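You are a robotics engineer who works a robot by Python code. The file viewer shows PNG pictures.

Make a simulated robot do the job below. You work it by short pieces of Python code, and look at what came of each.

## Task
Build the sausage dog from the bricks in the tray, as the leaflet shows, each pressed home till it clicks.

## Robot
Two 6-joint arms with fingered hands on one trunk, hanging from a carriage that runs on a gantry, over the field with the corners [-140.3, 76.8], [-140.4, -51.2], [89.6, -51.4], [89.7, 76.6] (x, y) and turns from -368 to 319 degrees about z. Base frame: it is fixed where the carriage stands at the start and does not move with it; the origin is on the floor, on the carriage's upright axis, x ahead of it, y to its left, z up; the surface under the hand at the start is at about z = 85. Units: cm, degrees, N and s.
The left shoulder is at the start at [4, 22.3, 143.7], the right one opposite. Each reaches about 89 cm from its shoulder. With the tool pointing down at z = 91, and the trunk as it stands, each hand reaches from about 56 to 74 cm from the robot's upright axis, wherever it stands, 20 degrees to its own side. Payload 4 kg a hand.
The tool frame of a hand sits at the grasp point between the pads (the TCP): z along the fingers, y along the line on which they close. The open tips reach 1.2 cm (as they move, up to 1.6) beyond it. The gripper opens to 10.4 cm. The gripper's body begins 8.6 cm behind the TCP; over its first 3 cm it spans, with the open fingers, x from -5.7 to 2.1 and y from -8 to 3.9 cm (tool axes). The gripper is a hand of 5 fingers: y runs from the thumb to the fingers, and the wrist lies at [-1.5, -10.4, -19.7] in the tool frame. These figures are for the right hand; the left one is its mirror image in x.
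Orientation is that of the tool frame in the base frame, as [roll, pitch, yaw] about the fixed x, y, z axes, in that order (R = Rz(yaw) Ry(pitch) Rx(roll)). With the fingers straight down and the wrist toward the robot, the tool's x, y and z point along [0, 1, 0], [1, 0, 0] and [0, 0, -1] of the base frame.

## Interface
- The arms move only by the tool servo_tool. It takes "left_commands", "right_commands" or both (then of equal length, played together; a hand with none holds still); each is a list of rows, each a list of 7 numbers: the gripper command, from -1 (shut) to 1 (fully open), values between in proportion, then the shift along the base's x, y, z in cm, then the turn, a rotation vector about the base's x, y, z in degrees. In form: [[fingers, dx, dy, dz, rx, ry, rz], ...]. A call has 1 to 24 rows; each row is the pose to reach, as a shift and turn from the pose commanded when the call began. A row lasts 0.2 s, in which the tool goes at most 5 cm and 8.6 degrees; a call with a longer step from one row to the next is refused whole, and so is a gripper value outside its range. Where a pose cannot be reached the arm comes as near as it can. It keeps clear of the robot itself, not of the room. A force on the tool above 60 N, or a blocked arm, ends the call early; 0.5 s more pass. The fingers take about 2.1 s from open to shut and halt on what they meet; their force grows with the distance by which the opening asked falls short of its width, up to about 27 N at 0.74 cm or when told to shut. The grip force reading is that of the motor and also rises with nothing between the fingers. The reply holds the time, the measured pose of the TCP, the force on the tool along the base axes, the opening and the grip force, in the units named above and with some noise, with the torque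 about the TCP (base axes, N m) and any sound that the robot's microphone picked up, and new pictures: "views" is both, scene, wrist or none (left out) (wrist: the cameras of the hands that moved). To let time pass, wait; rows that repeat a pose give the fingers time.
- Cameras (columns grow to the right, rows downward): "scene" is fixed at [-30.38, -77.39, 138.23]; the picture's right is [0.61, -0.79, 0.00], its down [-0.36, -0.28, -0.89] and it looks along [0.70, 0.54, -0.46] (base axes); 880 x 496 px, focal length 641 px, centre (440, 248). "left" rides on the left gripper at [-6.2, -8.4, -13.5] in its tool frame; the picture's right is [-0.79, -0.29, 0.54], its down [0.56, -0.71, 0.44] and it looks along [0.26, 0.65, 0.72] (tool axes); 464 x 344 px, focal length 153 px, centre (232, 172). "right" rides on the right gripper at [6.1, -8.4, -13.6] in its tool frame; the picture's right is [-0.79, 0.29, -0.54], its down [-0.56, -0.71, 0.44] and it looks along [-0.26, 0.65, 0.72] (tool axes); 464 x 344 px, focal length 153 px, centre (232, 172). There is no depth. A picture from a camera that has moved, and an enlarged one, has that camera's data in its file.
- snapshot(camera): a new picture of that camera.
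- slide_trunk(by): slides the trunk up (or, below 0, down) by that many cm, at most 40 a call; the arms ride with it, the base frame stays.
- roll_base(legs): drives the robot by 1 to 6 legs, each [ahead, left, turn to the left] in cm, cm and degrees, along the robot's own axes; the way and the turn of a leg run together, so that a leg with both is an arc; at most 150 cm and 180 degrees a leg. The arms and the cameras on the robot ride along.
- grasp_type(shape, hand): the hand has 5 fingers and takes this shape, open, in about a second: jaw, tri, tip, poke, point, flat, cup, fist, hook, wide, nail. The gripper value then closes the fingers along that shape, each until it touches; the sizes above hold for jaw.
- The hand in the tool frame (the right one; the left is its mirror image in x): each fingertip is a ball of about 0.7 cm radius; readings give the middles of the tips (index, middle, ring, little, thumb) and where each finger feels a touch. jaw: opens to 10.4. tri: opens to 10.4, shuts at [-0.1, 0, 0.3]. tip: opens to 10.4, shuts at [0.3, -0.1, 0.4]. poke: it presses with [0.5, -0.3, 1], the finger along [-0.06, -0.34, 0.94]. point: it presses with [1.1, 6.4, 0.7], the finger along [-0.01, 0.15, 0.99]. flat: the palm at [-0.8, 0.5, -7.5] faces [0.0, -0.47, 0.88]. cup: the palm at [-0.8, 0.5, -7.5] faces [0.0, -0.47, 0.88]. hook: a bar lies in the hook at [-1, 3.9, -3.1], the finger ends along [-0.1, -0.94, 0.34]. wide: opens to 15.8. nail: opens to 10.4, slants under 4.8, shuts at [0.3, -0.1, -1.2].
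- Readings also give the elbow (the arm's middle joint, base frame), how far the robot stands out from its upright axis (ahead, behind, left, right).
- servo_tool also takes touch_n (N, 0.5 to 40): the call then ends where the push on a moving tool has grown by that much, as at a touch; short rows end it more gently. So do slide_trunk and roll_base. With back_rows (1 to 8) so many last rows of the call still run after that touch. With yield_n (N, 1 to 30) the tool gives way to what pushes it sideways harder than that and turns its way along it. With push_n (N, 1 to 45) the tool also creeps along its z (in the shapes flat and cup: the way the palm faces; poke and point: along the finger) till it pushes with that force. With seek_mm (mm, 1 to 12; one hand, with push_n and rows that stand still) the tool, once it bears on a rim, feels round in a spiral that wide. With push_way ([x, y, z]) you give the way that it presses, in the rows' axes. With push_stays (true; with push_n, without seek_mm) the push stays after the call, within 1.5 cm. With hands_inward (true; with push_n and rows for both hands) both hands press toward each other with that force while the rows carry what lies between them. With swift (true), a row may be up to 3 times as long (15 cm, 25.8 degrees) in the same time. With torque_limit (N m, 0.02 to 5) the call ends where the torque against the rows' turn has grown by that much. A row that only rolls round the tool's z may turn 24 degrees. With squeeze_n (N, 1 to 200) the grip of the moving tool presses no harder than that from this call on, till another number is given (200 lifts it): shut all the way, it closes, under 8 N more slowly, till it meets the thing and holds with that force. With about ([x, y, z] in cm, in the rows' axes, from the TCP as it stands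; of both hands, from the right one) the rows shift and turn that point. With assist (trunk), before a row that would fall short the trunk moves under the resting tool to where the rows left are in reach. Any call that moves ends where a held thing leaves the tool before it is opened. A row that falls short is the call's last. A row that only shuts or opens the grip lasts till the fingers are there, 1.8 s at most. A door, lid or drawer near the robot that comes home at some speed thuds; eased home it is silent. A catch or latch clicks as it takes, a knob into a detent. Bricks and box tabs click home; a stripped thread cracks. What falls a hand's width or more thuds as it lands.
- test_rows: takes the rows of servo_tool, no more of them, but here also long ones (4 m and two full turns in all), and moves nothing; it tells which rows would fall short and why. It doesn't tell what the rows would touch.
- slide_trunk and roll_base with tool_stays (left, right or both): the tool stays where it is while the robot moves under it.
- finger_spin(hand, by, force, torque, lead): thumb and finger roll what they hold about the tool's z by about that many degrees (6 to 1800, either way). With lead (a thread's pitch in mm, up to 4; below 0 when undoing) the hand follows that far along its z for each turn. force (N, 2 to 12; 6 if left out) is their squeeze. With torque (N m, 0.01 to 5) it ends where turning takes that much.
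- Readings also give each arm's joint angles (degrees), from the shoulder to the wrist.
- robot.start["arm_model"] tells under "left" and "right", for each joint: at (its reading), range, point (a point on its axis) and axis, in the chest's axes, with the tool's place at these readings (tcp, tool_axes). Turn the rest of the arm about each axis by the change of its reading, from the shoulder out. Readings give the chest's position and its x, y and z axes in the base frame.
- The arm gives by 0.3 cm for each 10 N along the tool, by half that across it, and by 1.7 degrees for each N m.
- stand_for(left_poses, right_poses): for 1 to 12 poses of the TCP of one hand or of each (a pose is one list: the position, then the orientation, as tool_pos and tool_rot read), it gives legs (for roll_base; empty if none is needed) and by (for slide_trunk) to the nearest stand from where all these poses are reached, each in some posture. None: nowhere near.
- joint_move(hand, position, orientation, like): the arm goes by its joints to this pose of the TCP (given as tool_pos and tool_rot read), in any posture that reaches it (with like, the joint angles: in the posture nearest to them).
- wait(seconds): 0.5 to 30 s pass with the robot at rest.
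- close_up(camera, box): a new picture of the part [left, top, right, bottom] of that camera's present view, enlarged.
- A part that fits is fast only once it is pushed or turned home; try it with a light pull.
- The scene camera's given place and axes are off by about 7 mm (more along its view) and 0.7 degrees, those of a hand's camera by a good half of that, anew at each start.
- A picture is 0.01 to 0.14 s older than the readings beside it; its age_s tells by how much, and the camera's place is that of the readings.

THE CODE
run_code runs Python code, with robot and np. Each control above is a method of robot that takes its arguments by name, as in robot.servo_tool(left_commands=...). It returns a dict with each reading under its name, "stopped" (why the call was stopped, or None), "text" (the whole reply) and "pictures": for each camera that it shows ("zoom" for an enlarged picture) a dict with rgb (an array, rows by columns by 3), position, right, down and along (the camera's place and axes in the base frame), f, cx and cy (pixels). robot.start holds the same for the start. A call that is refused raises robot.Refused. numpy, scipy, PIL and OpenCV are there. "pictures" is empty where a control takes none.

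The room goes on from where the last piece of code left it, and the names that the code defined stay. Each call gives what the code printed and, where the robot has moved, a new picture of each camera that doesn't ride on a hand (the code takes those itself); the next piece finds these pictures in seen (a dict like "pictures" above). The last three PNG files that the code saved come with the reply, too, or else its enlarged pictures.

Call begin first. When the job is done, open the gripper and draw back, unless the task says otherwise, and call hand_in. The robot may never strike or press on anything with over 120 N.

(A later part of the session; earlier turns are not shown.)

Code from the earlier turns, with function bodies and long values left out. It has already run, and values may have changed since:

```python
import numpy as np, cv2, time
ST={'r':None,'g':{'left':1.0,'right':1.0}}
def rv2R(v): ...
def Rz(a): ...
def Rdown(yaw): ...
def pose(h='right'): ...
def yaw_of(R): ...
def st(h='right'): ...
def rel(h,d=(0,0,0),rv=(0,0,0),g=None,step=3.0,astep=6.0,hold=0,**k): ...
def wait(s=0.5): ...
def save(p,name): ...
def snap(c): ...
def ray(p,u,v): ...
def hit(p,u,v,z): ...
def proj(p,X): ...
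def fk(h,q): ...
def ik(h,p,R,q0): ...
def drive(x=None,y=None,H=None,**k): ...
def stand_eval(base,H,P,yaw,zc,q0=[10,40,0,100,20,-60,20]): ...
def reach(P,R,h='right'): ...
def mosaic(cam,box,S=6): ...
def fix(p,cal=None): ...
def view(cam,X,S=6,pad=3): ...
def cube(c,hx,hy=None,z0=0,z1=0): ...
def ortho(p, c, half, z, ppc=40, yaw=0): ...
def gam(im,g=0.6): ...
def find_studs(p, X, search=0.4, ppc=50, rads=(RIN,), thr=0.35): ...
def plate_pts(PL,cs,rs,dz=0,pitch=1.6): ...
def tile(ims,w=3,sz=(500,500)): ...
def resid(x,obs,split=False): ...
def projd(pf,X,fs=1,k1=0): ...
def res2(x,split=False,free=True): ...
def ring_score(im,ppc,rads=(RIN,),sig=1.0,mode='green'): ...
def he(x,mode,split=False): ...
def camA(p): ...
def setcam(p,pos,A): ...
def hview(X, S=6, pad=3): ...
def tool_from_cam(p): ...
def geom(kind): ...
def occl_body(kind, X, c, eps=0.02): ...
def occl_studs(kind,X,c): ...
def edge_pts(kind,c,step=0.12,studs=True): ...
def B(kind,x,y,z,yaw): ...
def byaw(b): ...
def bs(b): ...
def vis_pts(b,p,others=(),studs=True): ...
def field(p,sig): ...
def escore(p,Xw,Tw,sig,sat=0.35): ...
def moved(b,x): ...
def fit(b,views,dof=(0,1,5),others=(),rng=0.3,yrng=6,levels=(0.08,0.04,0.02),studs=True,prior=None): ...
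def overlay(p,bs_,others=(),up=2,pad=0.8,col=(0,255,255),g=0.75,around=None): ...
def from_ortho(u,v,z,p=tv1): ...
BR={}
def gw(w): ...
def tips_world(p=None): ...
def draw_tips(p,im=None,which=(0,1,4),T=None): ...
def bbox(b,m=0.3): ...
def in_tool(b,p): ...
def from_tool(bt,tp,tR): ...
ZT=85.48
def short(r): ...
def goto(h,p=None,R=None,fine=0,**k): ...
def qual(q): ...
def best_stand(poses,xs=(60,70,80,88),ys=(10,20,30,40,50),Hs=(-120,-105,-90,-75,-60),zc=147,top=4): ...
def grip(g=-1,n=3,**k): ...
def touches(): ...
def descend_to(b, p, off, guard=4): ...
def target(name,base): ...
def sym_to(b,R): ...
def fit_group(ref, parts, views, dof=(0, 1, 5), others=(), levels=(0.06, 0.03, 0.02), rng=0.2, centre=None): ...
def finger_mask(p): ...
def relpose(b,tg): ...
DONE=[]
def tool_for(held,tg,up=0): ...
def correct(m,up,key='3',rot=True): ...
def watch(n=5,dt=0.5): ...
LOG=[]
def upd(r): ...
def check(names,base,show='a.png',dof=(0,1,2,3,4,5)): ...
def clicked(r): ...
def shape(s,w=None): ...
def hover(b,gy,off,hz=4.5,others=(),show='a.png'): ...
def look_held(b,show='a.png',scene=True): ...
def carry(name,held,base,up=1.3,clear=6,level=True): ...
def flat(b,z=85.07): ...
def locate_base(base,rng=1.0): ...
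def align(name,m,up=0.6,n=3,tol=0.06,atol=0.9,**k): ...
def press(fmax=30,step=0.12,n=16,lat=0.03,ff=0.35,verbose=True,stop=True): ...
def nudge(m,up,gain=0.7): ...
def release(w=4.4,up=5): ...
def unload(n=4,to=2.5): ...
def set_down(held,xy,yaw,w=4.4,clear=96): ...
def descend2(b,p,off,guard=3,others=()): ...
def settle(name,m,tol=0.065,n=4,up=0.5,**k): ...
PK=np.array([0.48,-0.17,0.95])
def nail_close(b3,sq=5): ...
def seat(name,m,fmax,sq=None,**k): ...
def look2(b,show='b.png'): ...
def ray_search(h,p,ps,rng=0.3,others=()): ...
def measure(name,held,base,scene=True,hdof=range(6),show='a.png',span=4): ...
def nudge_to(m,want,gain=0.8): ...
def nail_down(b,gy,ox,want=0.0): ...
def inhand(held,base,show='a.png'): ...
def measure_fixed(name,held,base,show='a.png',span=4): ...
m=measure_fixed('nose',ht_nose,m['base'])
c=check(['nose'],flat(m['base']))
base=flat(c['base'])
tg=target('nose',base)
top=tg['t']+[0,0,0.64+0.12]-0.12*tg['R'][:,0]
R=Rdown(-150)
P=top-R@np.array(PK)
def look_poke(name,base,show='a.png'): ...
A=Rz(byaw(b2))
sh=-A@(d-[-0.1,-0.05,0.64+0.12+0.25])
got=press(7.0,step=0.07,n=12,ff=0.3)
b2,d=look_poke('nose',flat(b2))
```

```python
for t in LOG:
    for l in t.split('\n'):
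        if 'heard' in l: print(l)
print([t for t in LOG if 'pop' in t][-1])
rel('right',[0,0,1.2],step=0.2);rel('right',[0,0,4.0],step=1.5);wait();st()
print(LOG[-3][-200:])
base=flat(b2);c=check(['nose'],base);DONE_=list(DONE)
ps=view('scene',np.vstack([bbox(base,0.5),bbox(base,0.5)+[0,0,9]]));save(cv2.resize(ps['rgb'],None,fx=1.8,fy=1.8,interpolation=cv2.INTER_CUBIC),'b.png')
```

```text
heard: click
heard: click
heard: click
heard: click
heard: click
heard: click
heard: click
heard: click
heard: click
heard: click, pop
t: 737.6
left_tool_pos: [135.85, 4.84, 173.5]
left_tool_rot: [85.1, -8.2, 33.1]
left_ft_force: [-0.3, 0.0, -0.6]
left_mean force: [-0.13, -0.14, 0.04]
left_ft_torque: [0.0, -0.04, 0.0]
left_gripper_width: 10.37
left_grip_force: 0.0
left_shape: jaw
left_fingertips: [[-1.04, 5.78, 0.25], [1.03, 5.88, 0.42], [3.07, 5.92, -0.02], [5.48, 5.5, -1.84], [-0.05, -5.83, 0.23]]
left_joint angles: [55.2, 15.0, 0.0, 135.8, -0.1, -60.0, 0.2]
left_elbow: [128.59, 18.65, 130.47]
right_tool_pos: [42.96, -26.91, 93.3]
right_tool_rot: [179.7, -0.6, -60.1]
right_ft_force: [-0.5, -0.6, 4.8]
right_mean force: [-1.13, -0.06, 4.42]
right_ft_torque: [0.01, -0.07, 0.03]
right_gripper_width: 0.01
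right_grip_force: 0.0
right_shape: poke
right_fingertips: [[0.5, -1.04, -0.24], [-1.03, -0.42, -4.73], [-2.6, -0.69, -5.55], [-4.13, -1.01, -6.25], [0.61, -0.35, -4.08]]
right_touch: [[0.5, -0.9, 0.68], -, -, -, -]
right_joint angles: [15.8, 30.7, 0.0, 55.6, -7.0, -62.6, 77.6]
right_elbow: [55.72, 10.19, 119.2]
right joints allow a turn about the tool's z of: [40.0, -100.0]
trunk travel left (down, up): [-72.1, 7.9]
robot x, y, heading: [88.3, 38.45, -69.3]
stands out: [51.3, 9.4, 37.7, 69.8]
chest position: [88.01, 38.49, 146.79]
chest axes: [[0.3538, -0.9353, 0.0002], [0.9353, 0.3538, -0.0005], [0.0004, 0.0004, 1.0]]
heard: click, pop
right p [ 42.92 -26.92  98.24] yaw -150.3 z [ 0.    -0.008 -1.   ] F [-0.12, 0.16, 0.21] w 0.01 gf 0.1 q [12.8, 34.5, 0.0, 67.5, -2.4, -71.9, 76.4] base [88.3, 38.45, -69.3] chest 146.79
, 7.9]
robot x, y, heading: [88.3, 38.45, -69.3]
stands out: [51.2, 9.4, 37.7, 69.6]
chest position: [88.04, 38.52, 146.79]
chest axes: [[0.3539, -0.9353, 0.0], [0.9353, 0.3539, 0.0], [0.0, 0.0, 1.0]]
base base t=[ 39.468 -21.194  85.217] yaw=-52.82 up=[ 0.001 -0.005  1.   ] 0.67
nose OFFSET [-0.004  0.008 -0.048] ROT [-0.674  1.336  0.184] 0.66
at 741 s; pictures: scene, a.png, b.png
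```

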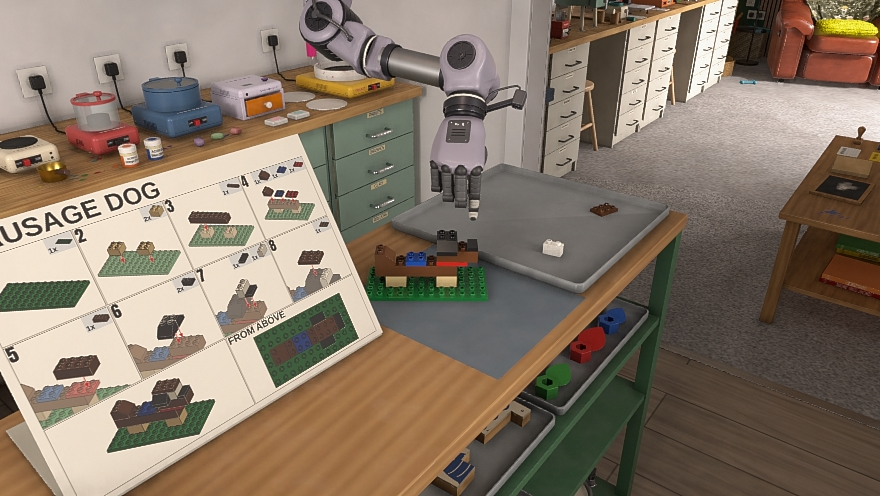

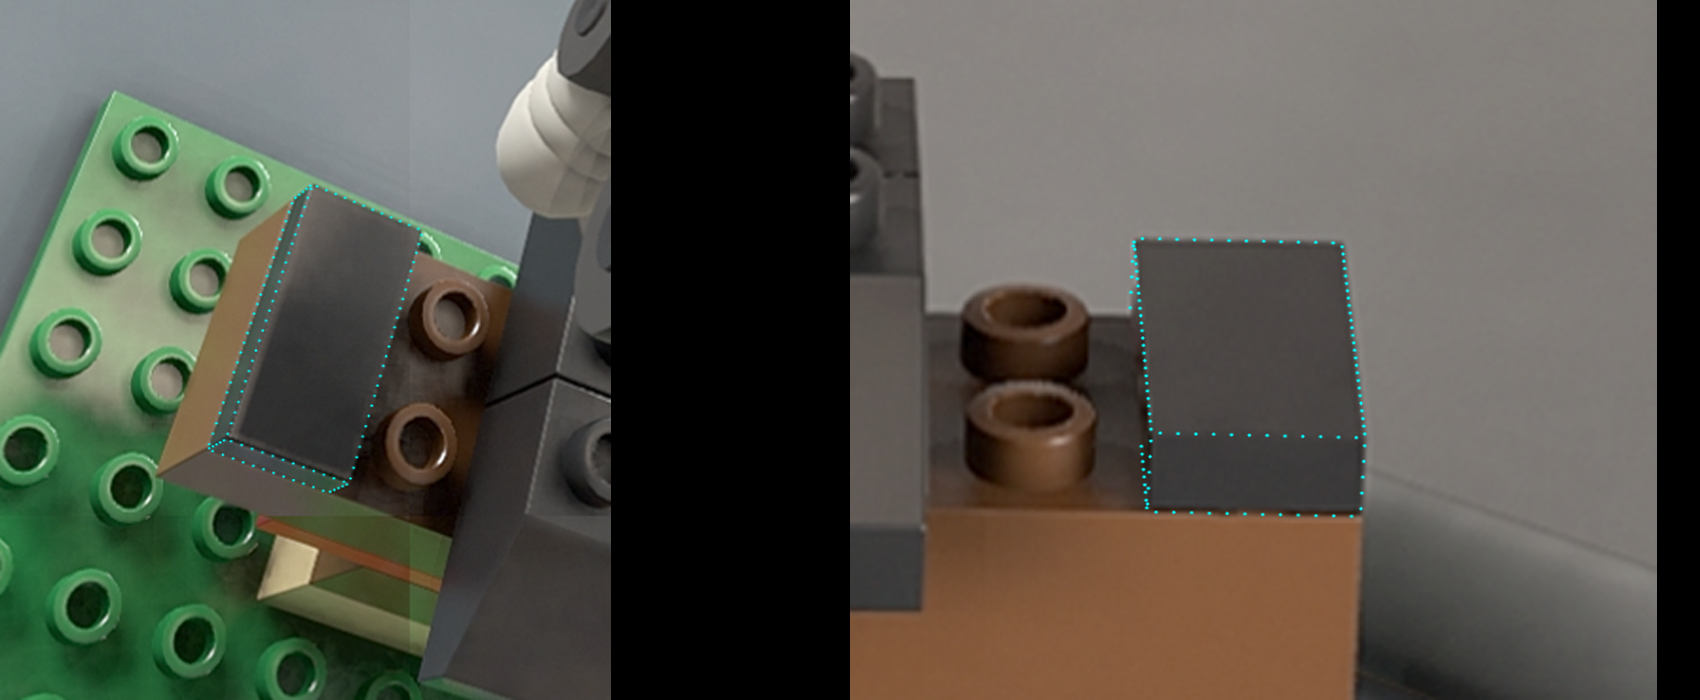

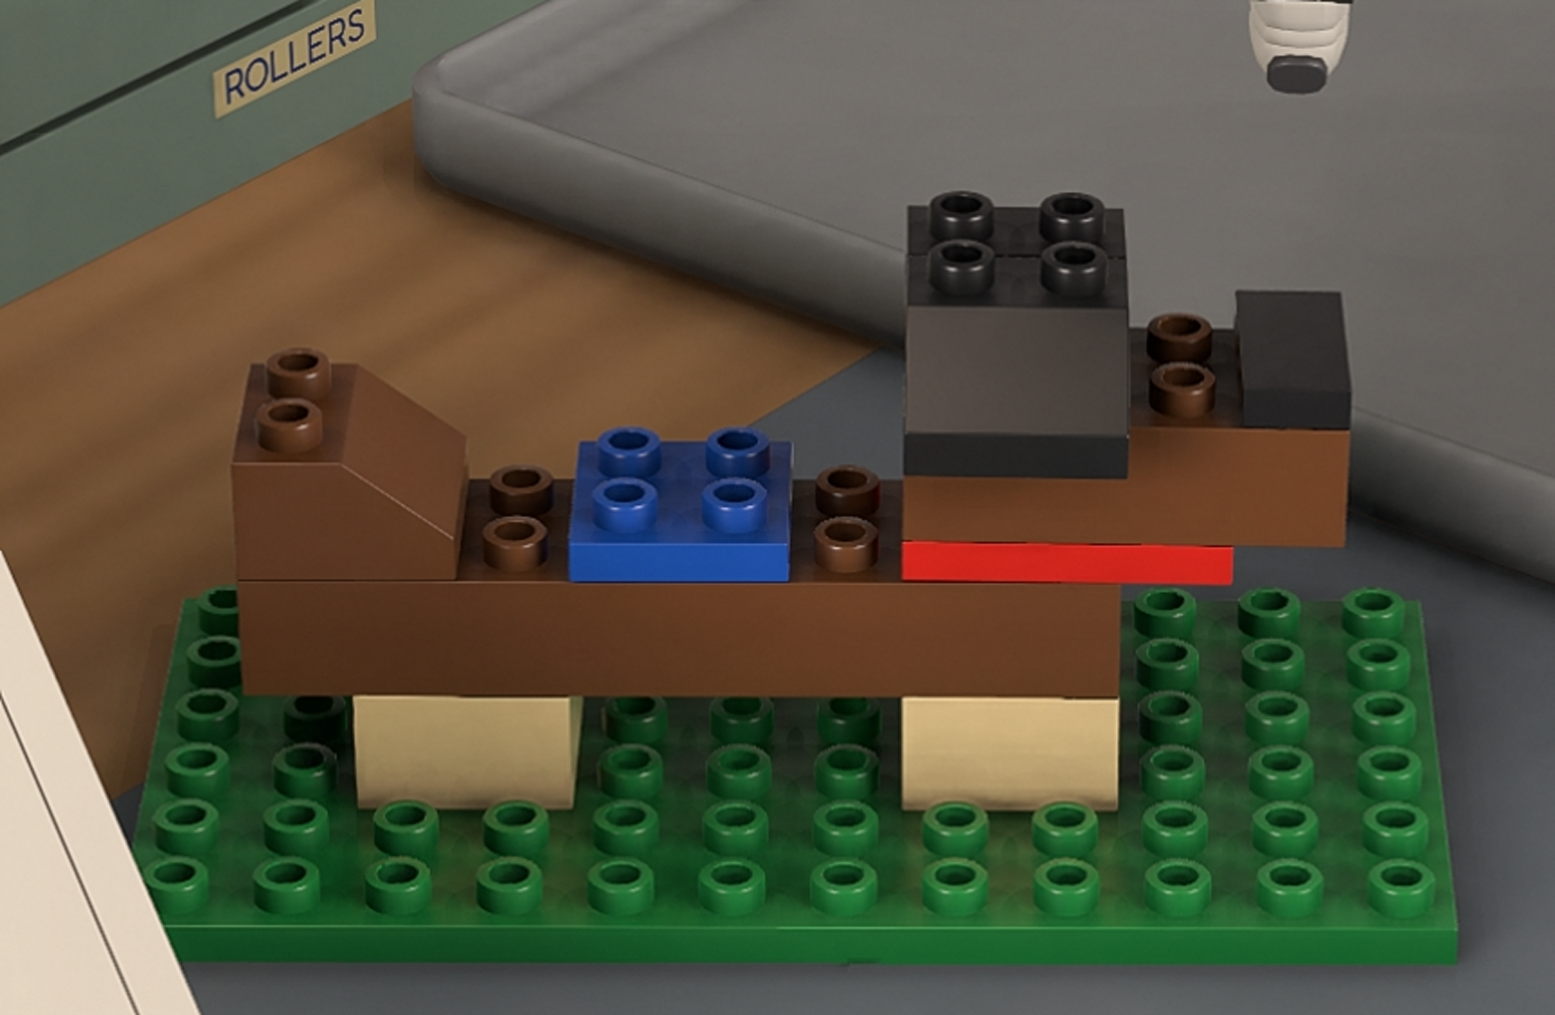

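```python
base=flat(c['base']);DONE.append('nose')
def seam_img(base,n=4):
    reg=np.vstack([bbox(target(k,base),0.3) for k in ['leg2','nose','earA','earB','blue']]);ims=[]
    for i in range(n):
        ps=view('scene',reg);ims.append(ps['rgb'].astype(float))
    return cv2.resize(np.mean(ims,0).astype(np.uint8),None,fx=3,fy=3,interpolation=cv2.INTER_CUBIC)
im_pop=seam_img(base);save(im_pop,'a.png')
c2=check(['red','head','earA','earB','nose'],base,show=None)
```

```text
base base t=[ 39.48  -21.202  85.234] yaw=-52.77 up=[-0.003 -0.002  1.   ] 0.69
red OFFSET [ 0.005  0.001 -0.005] ROT [-0.964  1.328 -0.178] 0.70
head OFFSET [ 0.014  0.008 -0.001] ROT [-0.326  0.919 -0.124] 0.69
earA OFFSET [-0.04   0.045 -0.002] ROT [-1.149 -1.634  0.342] 0.57
earB OFFSET [ 0.012 -0.037  0.013] ROT [ 0.845 -0.65   0.752] 0.66
nose OFFSET [ 0.029  0.017 -0.069] ROT [-0.63   1.266  0.264] 0.67
at 741 s; pictures: a.png
```

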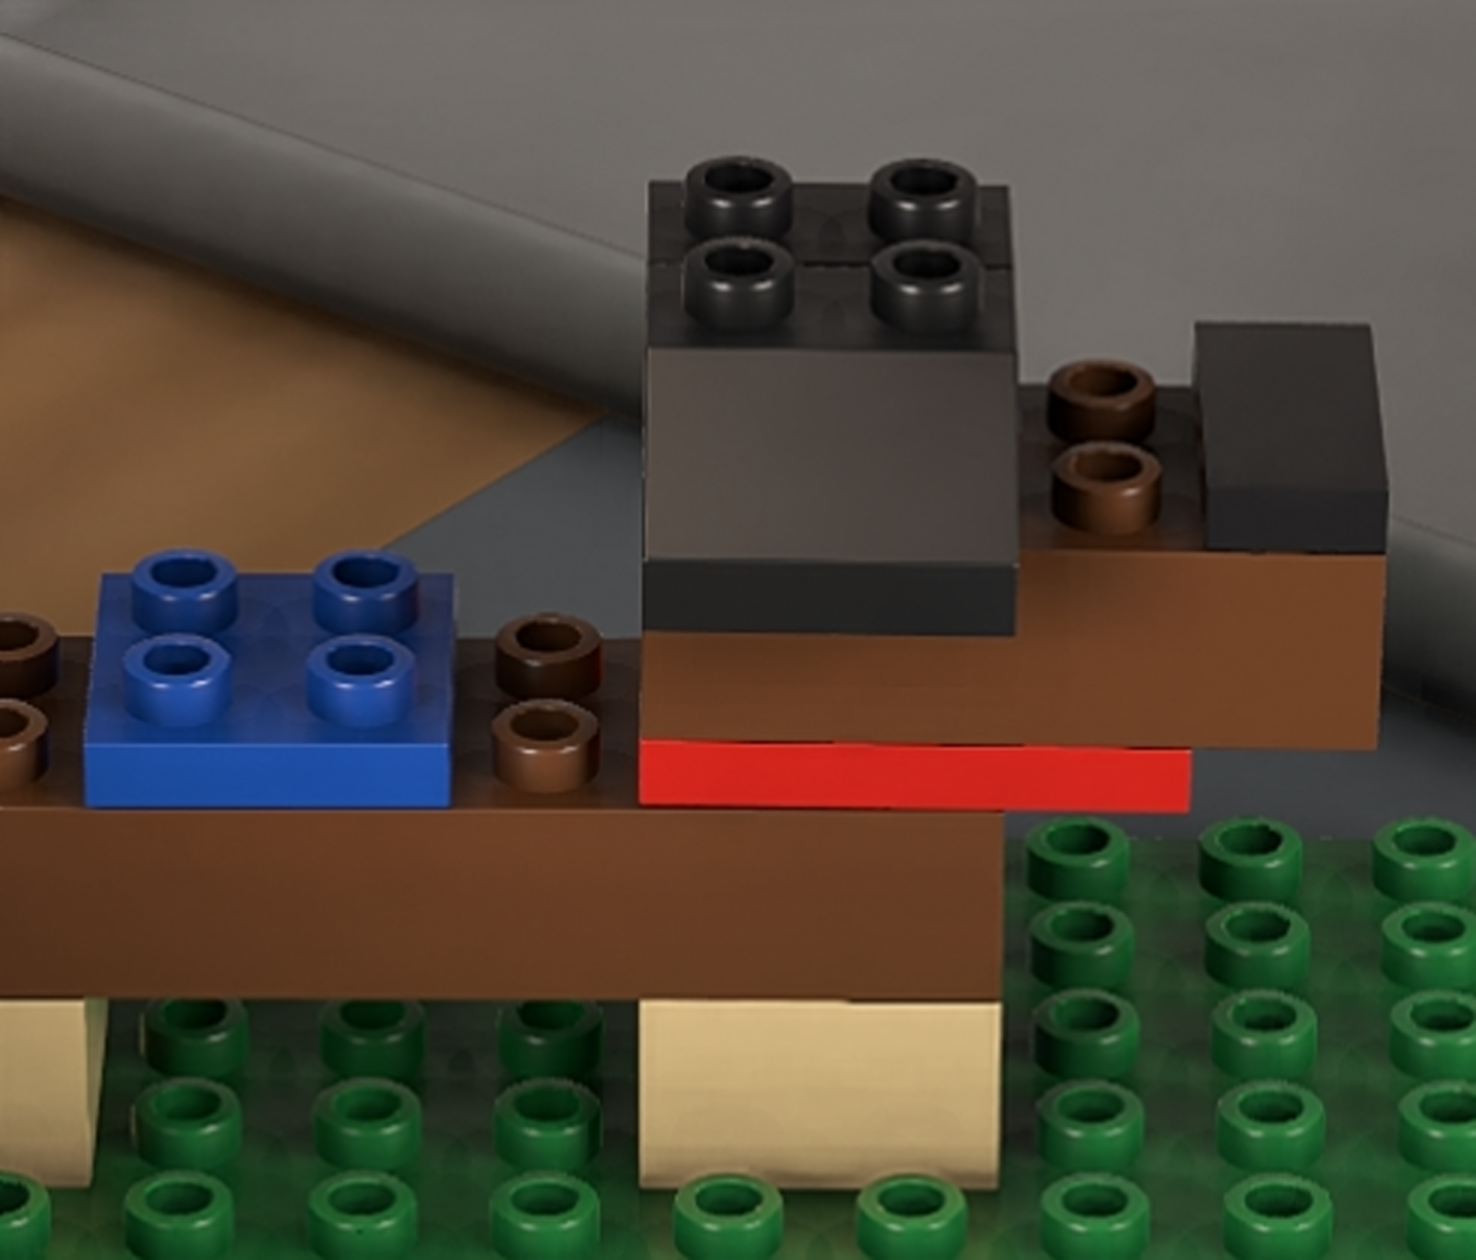

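```python
def Rpoke(yaw,k=1.0):
    R=Rdown(yaw);f=R@np.array([-0.06,-0.34,0.94]);f/=np.linalg.norm(f);ax=np.cross(f,[0,0,-1]);a=np.degrees(np.arcsin(np.linalg.norm(ax)))
    return rv2R(ax/np.linalg.norm(ax)*a*k)@R
PKC=np.array([0.56,-0.06,0.38])  # middle of the fingertip ball
def plate_pt(base,col,row,z): return base['t']+base['R']@np.array([(col-5.5)*1.6,(row-2.5)*1.6,z])
R=Rpoke(-150,1.0);X=plate_pt(base,7.5,2.5,8.96+0.7);P=X-R@PKC;print(P,reach(P,R),R[:,2])
goto('right',[pose()[0][0],pose()[0][1],100]);goto('right',P+[0,0,4.5],R);goto('right',P+[0,0,1.0],R,fine=1,step=1,touch_n=3);wait();st()
def look_tip(base,X,show='a.png'):
    reg=np.vstack([cube(X,3.5,3.5,-3,2),cube(np.r_[X[:2],base['t'][2]],6)])
    p=hview(reg);p['mask']=finger_mask(p)
    b2=fit_group(base,[base]+[target(n,base) for n in DONE],[p],dof=(0,1,5),centre=X,rng=0.3,levels=(0.06,0.03))
    b2=fit_group(b2,[b2]+[target(n,b2) for n in DONE],[p],dof=range(6),centre=X,rng=0,levels=(0.03,0.018))
    tp,tR=tool_from_cam(p);d=b2['R'].T@(tp+tR@np.array(ST['r']['right_fingertips'][0])-b2['t']);d=np.array([d[0]/1.6+5.5,d[1]/1.6+2.5,d[2]]);print(bs(b2),'%.2f'%b2['score'],'tip col,row,z',d)
    ps=view('scene',cube(X,5,5,-7,3))
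    save(tile([overlay(p,[b2]+[target(n,b2) for n in DONE],up=2,around=cube(X,3.5,3.5,-3,2),g=0.7),ps['rgb']],2,(850,800)),show)
    return b2,d
b2,d=look_tip(base,X)
```

```text
[ 41.168 -23.206  95.074] (array([  0.,  30.,   0.,  68., -30., -61.,  98.]), 0.0, 53, array([ 54.,  18., 117.]), array([ 54., -13., 110.])) [-0.264 -0.222 -0.939]
right p [ 41.21 -22.97  96.06] yaw -151.0 z [-0.26  -0.223 -0.94 ] F [0.38, 0.23, -0.14] w 0.01 gf 0.1 q [-0.7, 30.6, 0.0, 71.0, -28.6, -62.7, 97.4] base [88.3, 38.45, -69.3] chest 146.79
base t=[ 39.487 -21.173  85.086] yaw=-52.79 up=[ 0.002 -0.003  1.   ] 0.69 tip col,row,z [ 7.374  2.547 10.714]
at 746 s; pictures: scene, a.png
```

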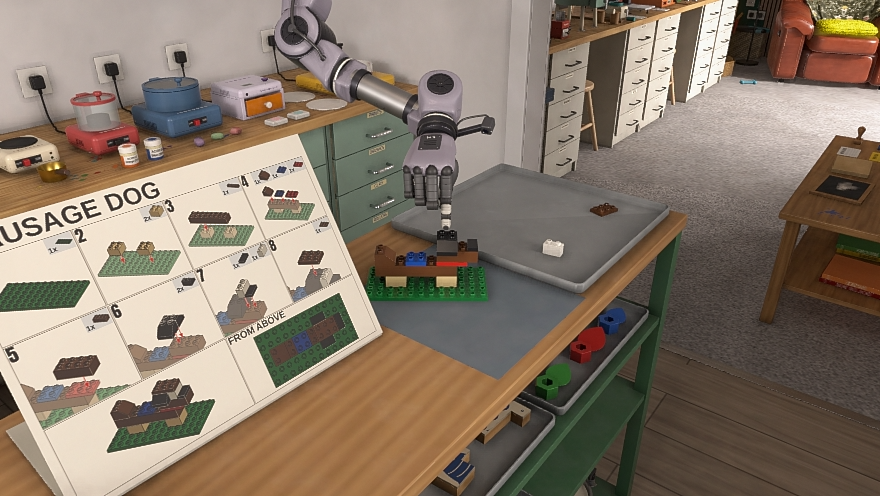

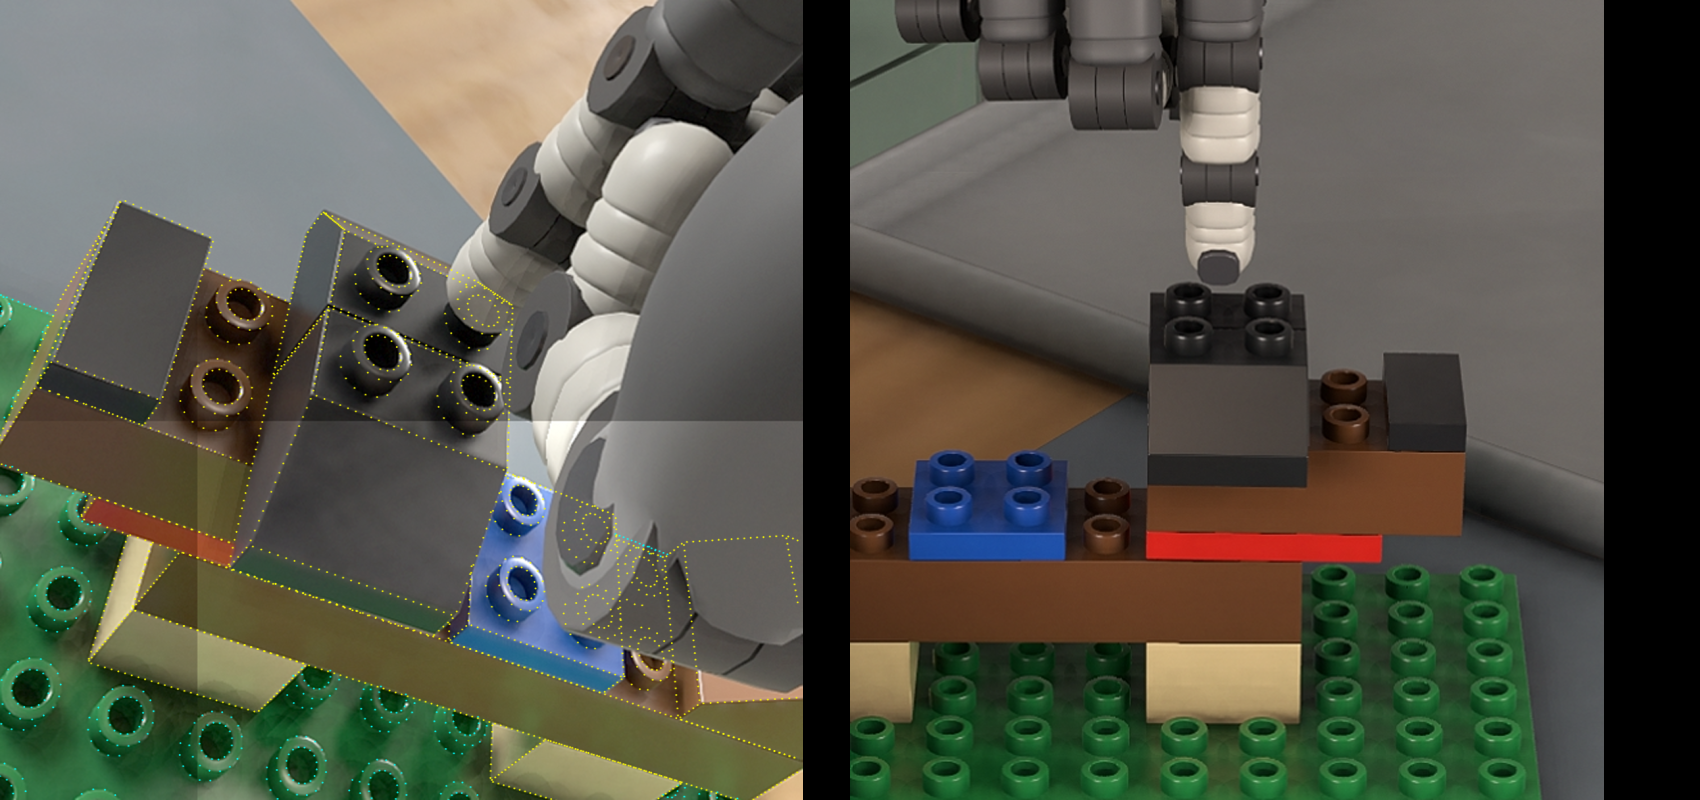

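```python
A=Rz(byaw(b2));sh=A@np.array([(7.48-d[0])*1.6,(2.5-d[1])*1.6,10.0-d[2]]);rel('right',sh,step=0.3,touch_n=2);wait()
rel('right',[0,0,-0.6],step=0.07,touch_n=1.5);wait();st();print(touches())
def press2(fmax=30,step=0.12,n=16,lat=0.03,ff=0.35,stop=True):
    got=False;F=np.array(ST['r'].get('right_mean force',[0,0,0]),float)
    u=np.array(ST['r']['chest position'][:2])+Rz(ST['r']['robot x, y, heading'][2])[:2,:2]@[4,-22.3]-pose()[0][:2];u/=np.linalg.norm(u)
    for i in range(n):
        dl=F[:2]*lat*(np.linalg.norm(F[:2])>0.6)+(u*ff*step if F[2]>1.2 else 0)
        r=rel('right',[dl[0],dl[1],-step],hold=3);F=np.array(r.get('right_mean force',r['right_ft_force']))
        print('  ',r['right_tool_pos'],F,r['right_fingertips'][0]);got|=clicked(r)
        if F[2]>fmax or (got and stop) or r['stopped'] or 'pop' in r['text'].split('heard')[-1][:30]:break
    return got
got=press2(15,step=0.12,n=12);print(got,touches())
b2,d=look_tip(flat(b2),X)
```

```text
STOPPED: stopped in row 9 (right hand): the force on the tool changed by as much as was asked; the commanded pose now lies on the row's line, as far along as the tool got
right p [ 41.23 -23.39  94.85] yaw -151.1 z [-0.267 -0.228 -0.936] F [0.08, -0.01, 0.78] w 0.01 gf 0.0 q [0.5, 29.4, 0.0, 67.5, -31.1, -60.5, 99.0] base [88.3, 38.45, -69.3] chest 146.79
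['right_touch: [[0.5, -0.25, 0.57], -, -, -, -]']
   [41.21, -23.42, 94.8] [0.19 0.27 2.03] [0.47, -0.09, 0.29]
   [41.33, -23.25, 94.8] [0.25 1.54 4.78] [0.52, 0.09, 0.23]
   [41.47, -23.15, 94.71] [1.06 1.1  5.84] [0.59, 0.26, 0.43]
  >> heard: click
   [41.47, -23.14, 94.7] [0.21 0.93 7.54] [0.57, 0.29, 0.35]
True ['right_touch: [[0.46, 0.38, 0.88], -, -, -, -]']
base t=[ 39.444 -21.238  85.081] yaw=-52.92 up=[-0.002 -0.004  1.   ] 0.68 tip col,row,z [7.515 2.514 9.467]
at 756 s; pictures: scene, a.png
```

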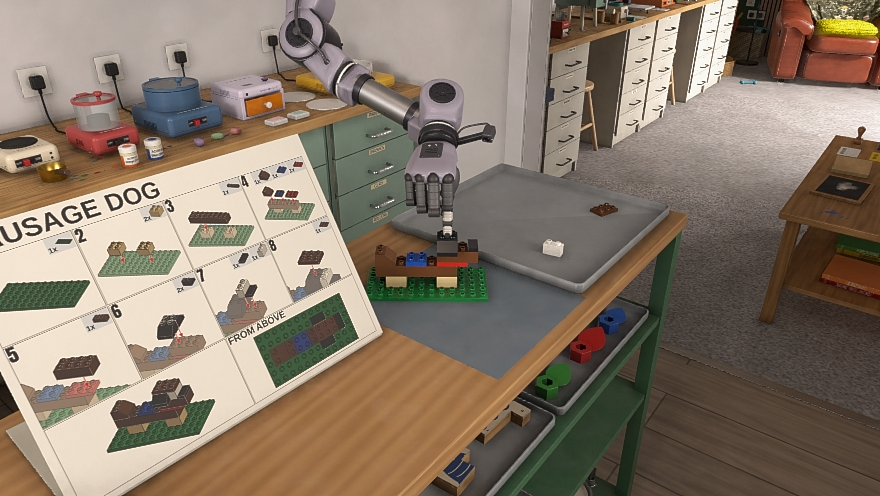

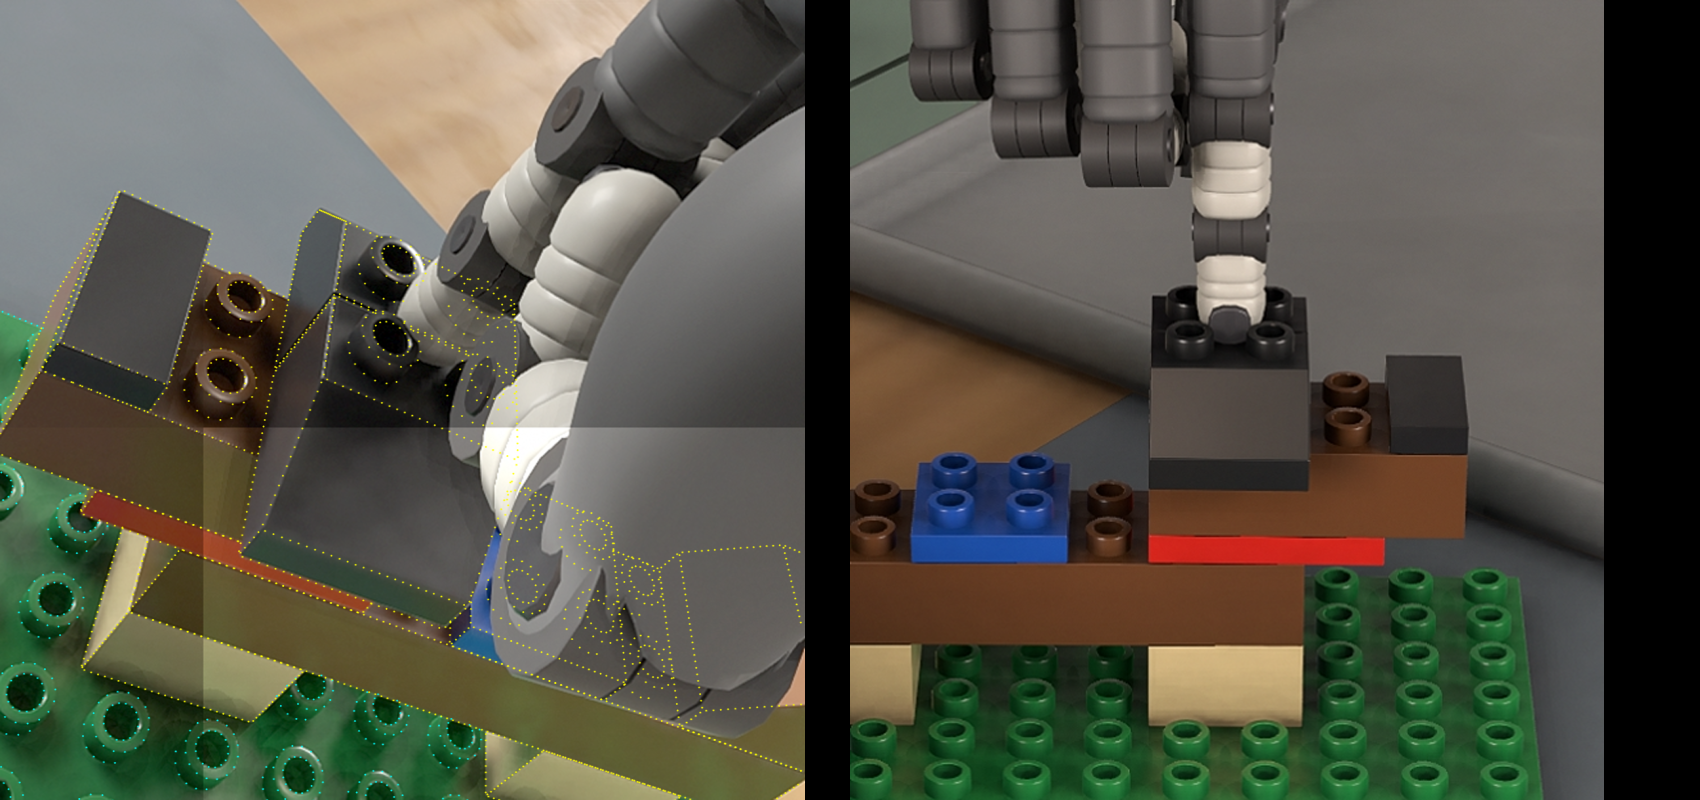

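```python
got=press2(15.5,step=0.12,n=10,ff=0.15,stop=False);print(got,touches())
unload();rel('right',[0,0,1.2],step=0.3);rel('right',[0,0,3.0],step=1.5);wait();st()
base=flat(b2);c2=check(['red','head','nose'],base,show=None);base=flat(c2['base'])
im2=seam_img(base);save(im2,'a.png')
```

```text
[41.42, -23.18, 94.67] [-0.06  1.69 11.02] [0.6, 0.2, 0.32]
   [41.43, -23.18, 94.58] [ 0.79  1.45 13.21] [0.6, 0.2, 0.32]
   [41.45, -23.17, 94.58] [ 0.21  2.1  13.22] [0.6, 0.2, 0.32]
   [41.41, -23.06, 94.69] [ 0.8   1.65 14.23] [0.6, 0.27, 0.41]
   [41.41, -23.06, 94.68] [ 0.13  1.48 16.5 ] [0.6, 0.27, 0.41]
False ['right_touch: [[0.5, 0.43, 0.87], -, -, -, -]']
right p [ 41.35 -23.14  98.64] yaw -151.1 z [-0.265 -0.227 -0.937] F [0.69, -0.03, 0.03] w 0.01 gf 0.1 q [-1.9, 32.4, 0.0, 76.7, -26.3, -66.9, 95.5] base [88.3, 38.45, -69.3] chest 146.86
base base t=[ 39.435 -21.119  85.113] yaw=-52.59 up=[-0.004 -0.     1.   ] 0.70
red OFFSET [ 0.015 -0.036 -0.018] ROT [-1.199  0.554 -0.12 ] 0.75
head OFFSET [ 0.012 -0.003  0.003] ROT [-0.193  0.214  0.114] 0.72
nose OFFSET [ 0.007 -0.008 -0.012] ROT [-0.244 -0.353  0.248] 0.69
at 766 s; pictures: scene, a.png
```

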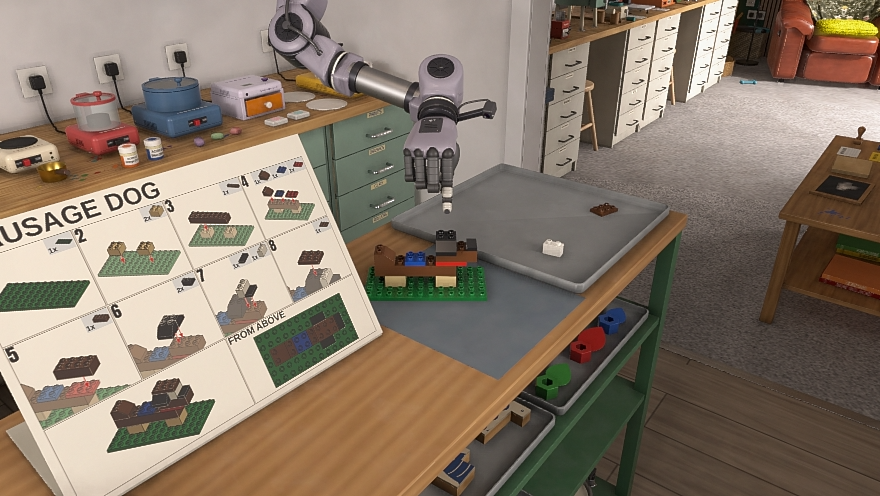

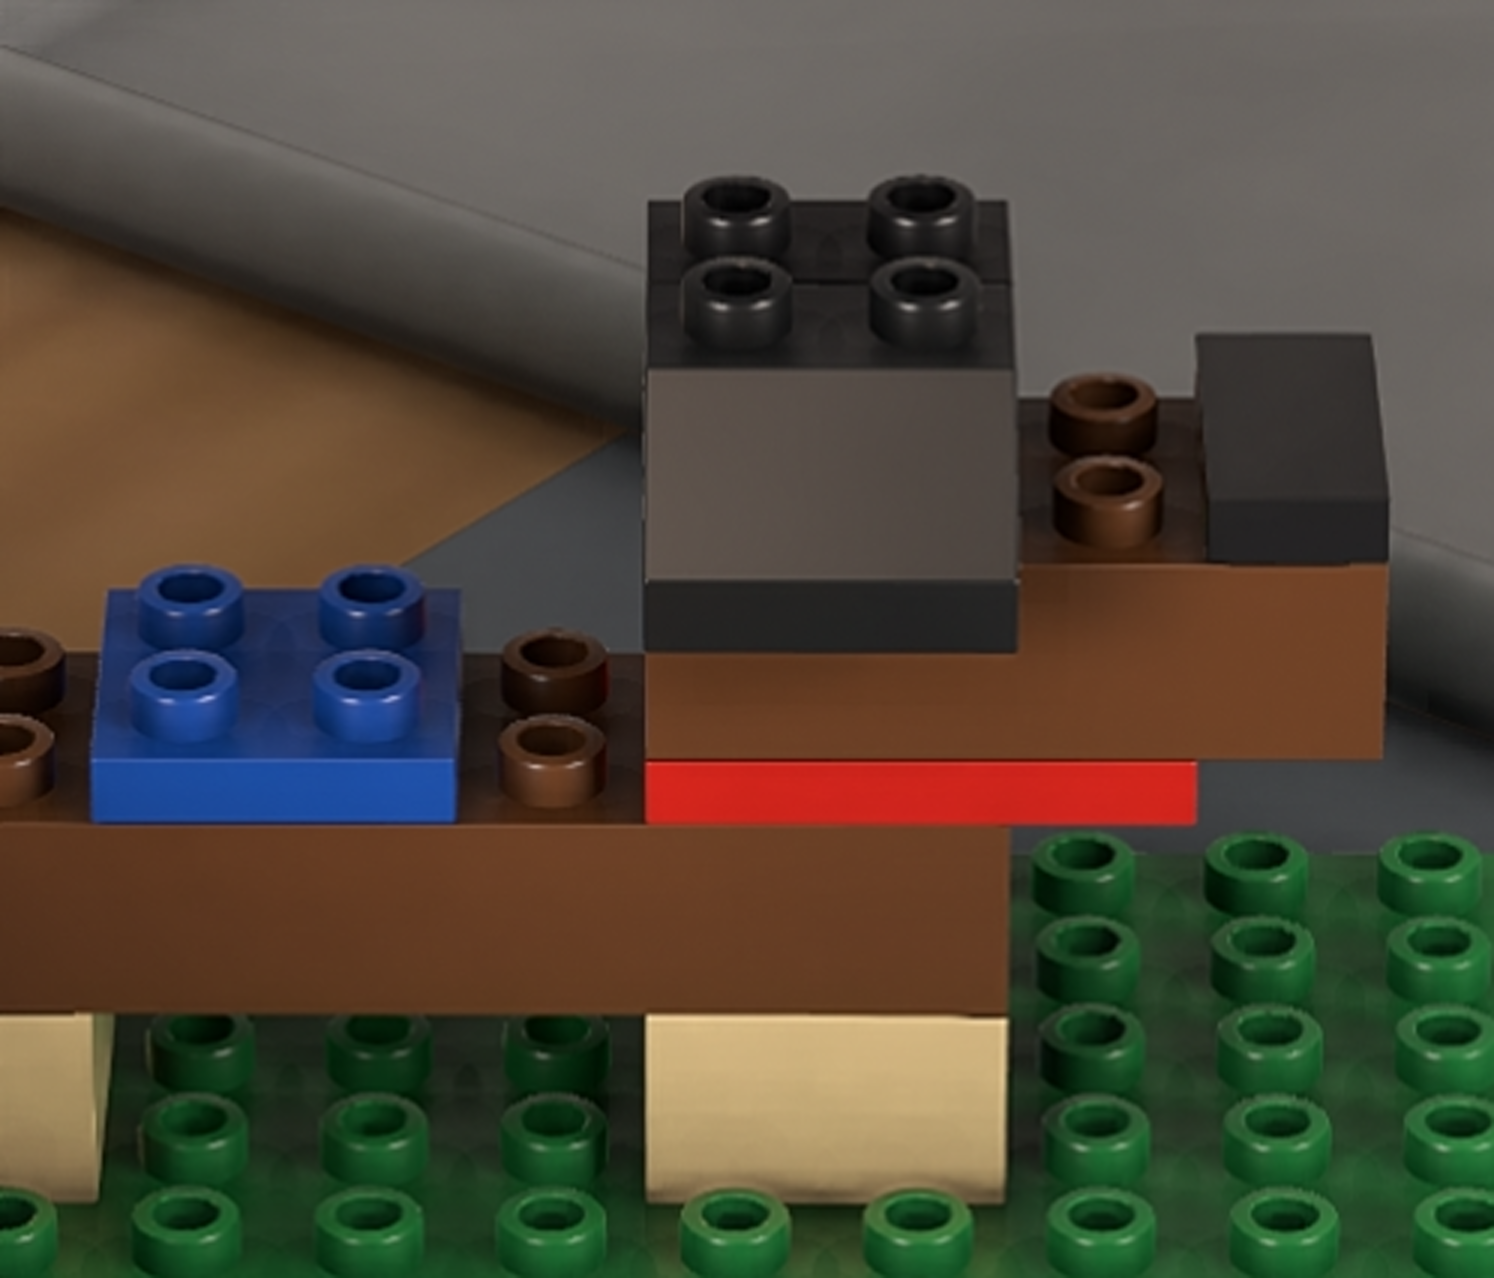

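```python
print(bs(BR['white']),bs(BR['cap']))
goto('right',[pose()[0][0],pose()[0][1],102]);goto('right',[50,-27,102],Rdown(-125));shape('tip',4.1);wait();st()
b=BR['white'];gy=byaw(b)-100
for z in (87.4,97):print(reach([b['t'][0],b['t'][1],z],Rdown(gy)))
for stn in [(88,30,-78),(88,34,-72),(88,30,-70),(88,36,-78)]:
    print(stn,stand_eval(stn[:2],stn[2],[b['t'][0],b['t'][1],87.4],gy,146.8))
```

```text
b12 t=[ 60.72  -32.371  85.48 ] yaw=9.37 up=[0. 0. 1.] p23 t=[ 82.601 -31.919  85.48 ] yaw=-17.32 up=[0. 0. 1.]
right p [ 50.32 -27.03 102.15] yaw -125.0 z [-0.     0.002 -1.   ] F [0.08, -0.27, -0.09] w 4.09 gf 0.1 q [7.1, 35.1, 0.0, 85.6, 4.4, -72.0, 57.2] base [88.3, 38.45, -69.3] chest 146.86
(array([ 25.,  20.,   0.,  45.,  12., -35.,  11.]), 0.0, 43, array([ 63.,   7., 119.]), array([ 59., -22., 107.]))
(array([ 18.,  24.,   0.,  71.,  13., -55.,  17.]), 0.0, 47, array([ 60.,  10., 118.]), array([ 59., -22., 117.]))
(88, 30, -78) (array([ 15.,  12.,   0.,  64.,   5., -43.,  11.]), np.float64(0.0), 35, array([ 63.,   9., 115.]), array([ 59., -22., 107.]))
(88, 34, -72) (array([ 17.,  18.,   0.,  58.,   9., -40.,  14.]), np.float64(0.0), 41, array([ 62.,   8., 116.]), array([ 59., -22., 107.]))
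(88, 30, -70) (array([  5.,  20.,   0.,  72.,   8., -43.,  21.]), np.float64(0.0), 43, array([ 59.,   9., 115.]), array([ 59., -22., 107.]))
(88, 36, -78) (array([ 30.,  11.,   0.,  41.,   6., -35.,   6.]), np.float64(0.0), 34, array([ 65.,   7., 119.]), array([ 59., -22., 107.]))
at 773 s; pictures: scene
```

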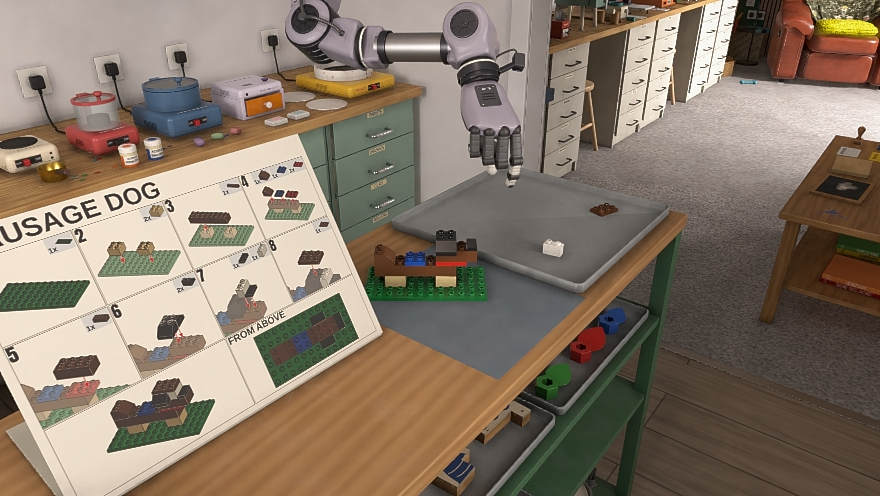

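```python
print(ST['r']['right_fingertips'])
off=[0.24,-0.05,1.9]
b2,p=hover(b,gy,off,hz=5.0);st()
```

```text
[[0.79, 2.54, 0.4], [-1.03, -0.42, -4.73], [-2.6, -0.69, -5.55], [-4.13, -1.01, -6.25], [0.07, -2.8, 0.27]]
b12 t=[ 60.669 -32.317  85.545] yaw=9.58 up=[0. 0. 1.] 0.72 | in tool b12 t=[-0.041 -0.038  4.916] yaw=-9.91 up=[ 0.004  0.004 -1.   ]
right p [ 60.66 -32.34  90.44] yaw -90.3 z [ 0.003 -0.004 -1.   ] F [0.25, 0.32, -0.01] w 4.1 gf 0.1 q [21.5, 21.4, 0.0, 55.1, 12.6, -42.1, 12.8] base [88.3, 38.45, -69.3] chest 146.86
at 776 s; pictures: scene, a.png
```

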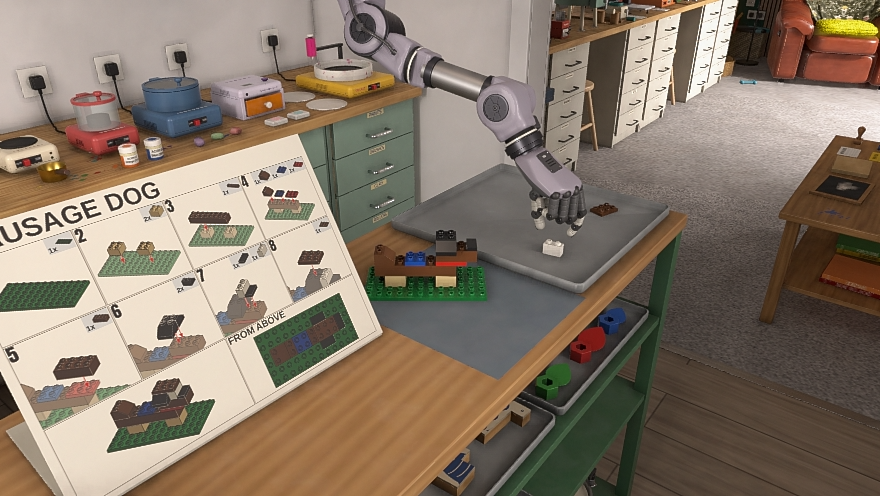

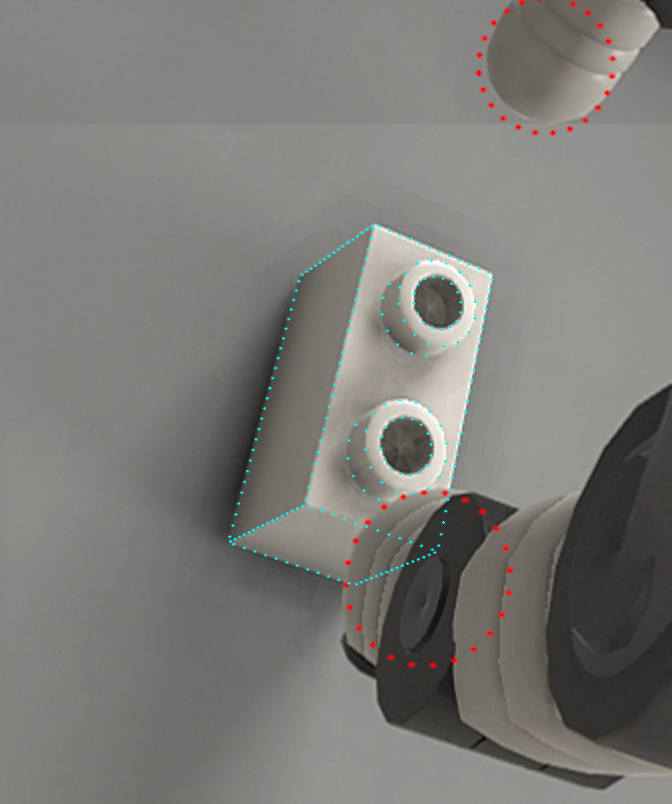

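```python
off=[0.27,-0.08,1.8]
b3=descend2(flat(b2,ZT),p,off);print(touches())
grip(-1,squeeze_n=6);wait();st();print(touches(),ST['r']['right_fingertips'])
grip(-1,squeeze_n=11);wait();st();print(touches())
rel('right',[0,0,2.4],step=0.8);wait();st()
ht=look_held(dict(b3,t=b3['t']+[0,0,2.4]),'a.png')
```

```text
low b12 t=[ 0.094 -0.114  2.309] yaw=-10.04 up=[ 0.003  0.003 -1.   ] 0.63
right p [ 60.42 -32.45  87.3 ] yaw -90.4 z [ 0.003 -0.004 -1.   ] F [-0.41, 0.19, -0.16] w 4.1 gf 0.1 q [25.3, 20.0, 0.0, 43.5, 13.1, -34.3, 9.8] base [88.3, 38.45, -69.3] chest 146.86
[]
right p [ 60.43 -32.47  87.32] yaw -90.4 z [ 0.003 -0.004 -1.   ] F [-0.02, -0.54, 0.04] w 2.73 gf 5.9 q [25.3, 20.0, 0.0, 43.5, 13.1, -34.3, 9.8] base [88.3, 38.45, -69.3] chest 146.86
['right_touch: [[0.67, 1.53, 0.38], -, -, -, [0.07, -1.54, 0.29]]'] [[0.66, 2.04, 0.48], [-1.03, -0.46, -5.65], [-2.69, -0.6, -6.33], [-4.16, -0.86, -6.89], [-0.08, -2.1, 0.3]]
right p [ 60.43 -32.47  87.32] yaw -90.4 z [ 0.003 -0.004 -1.   ] F [-0.04, -0.23, -0.04] w 2.56 gf 11.3 q [25.3, 20.0, 0.0, 43.5, 13.1, -34.3, 9.8] base [88.3, 38.45, -69.3] chest 146.86
['right_touch: [[0.59, 1.53, 0.39], -, -, -, [-0.09, -1.61, 0.3]]']
right p [ 60.4  -32.49  89.66] yaw -90.4 z [ 0.003 -0.004 -1.   ] F [0.23, 0.28, -0.03] w 2.56 gf 11.2 q [22.6, 21.2, 0.0, 51.8, 13.0, -39.9, 11.7] base [88.3, 38.45, -69.3] chest 146.86
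held b12 t=[0.091 0.055 1.684] yaw=-11.85 up=[ 0.005  0.015 -1.   ] 0.53 world b12 t=[ 60.456 -32.551  87.944] yaw=11.46 up=[ 0.002 -0.012  1.   ]
2.56 [[0.66, 2.04, 0.48], [-0.89, -0.2, -5.88], [-2.73, -0.39, -6.51], [-4.33, -0.68, -7.01], [-0.11, -2.07, 0.27]] ['right_touch: [[0.5, 1.49, 0.42], -, -, -, [0.04, -1.57, 0.23]]']
at 786 s; pictures: scene, a.png
```

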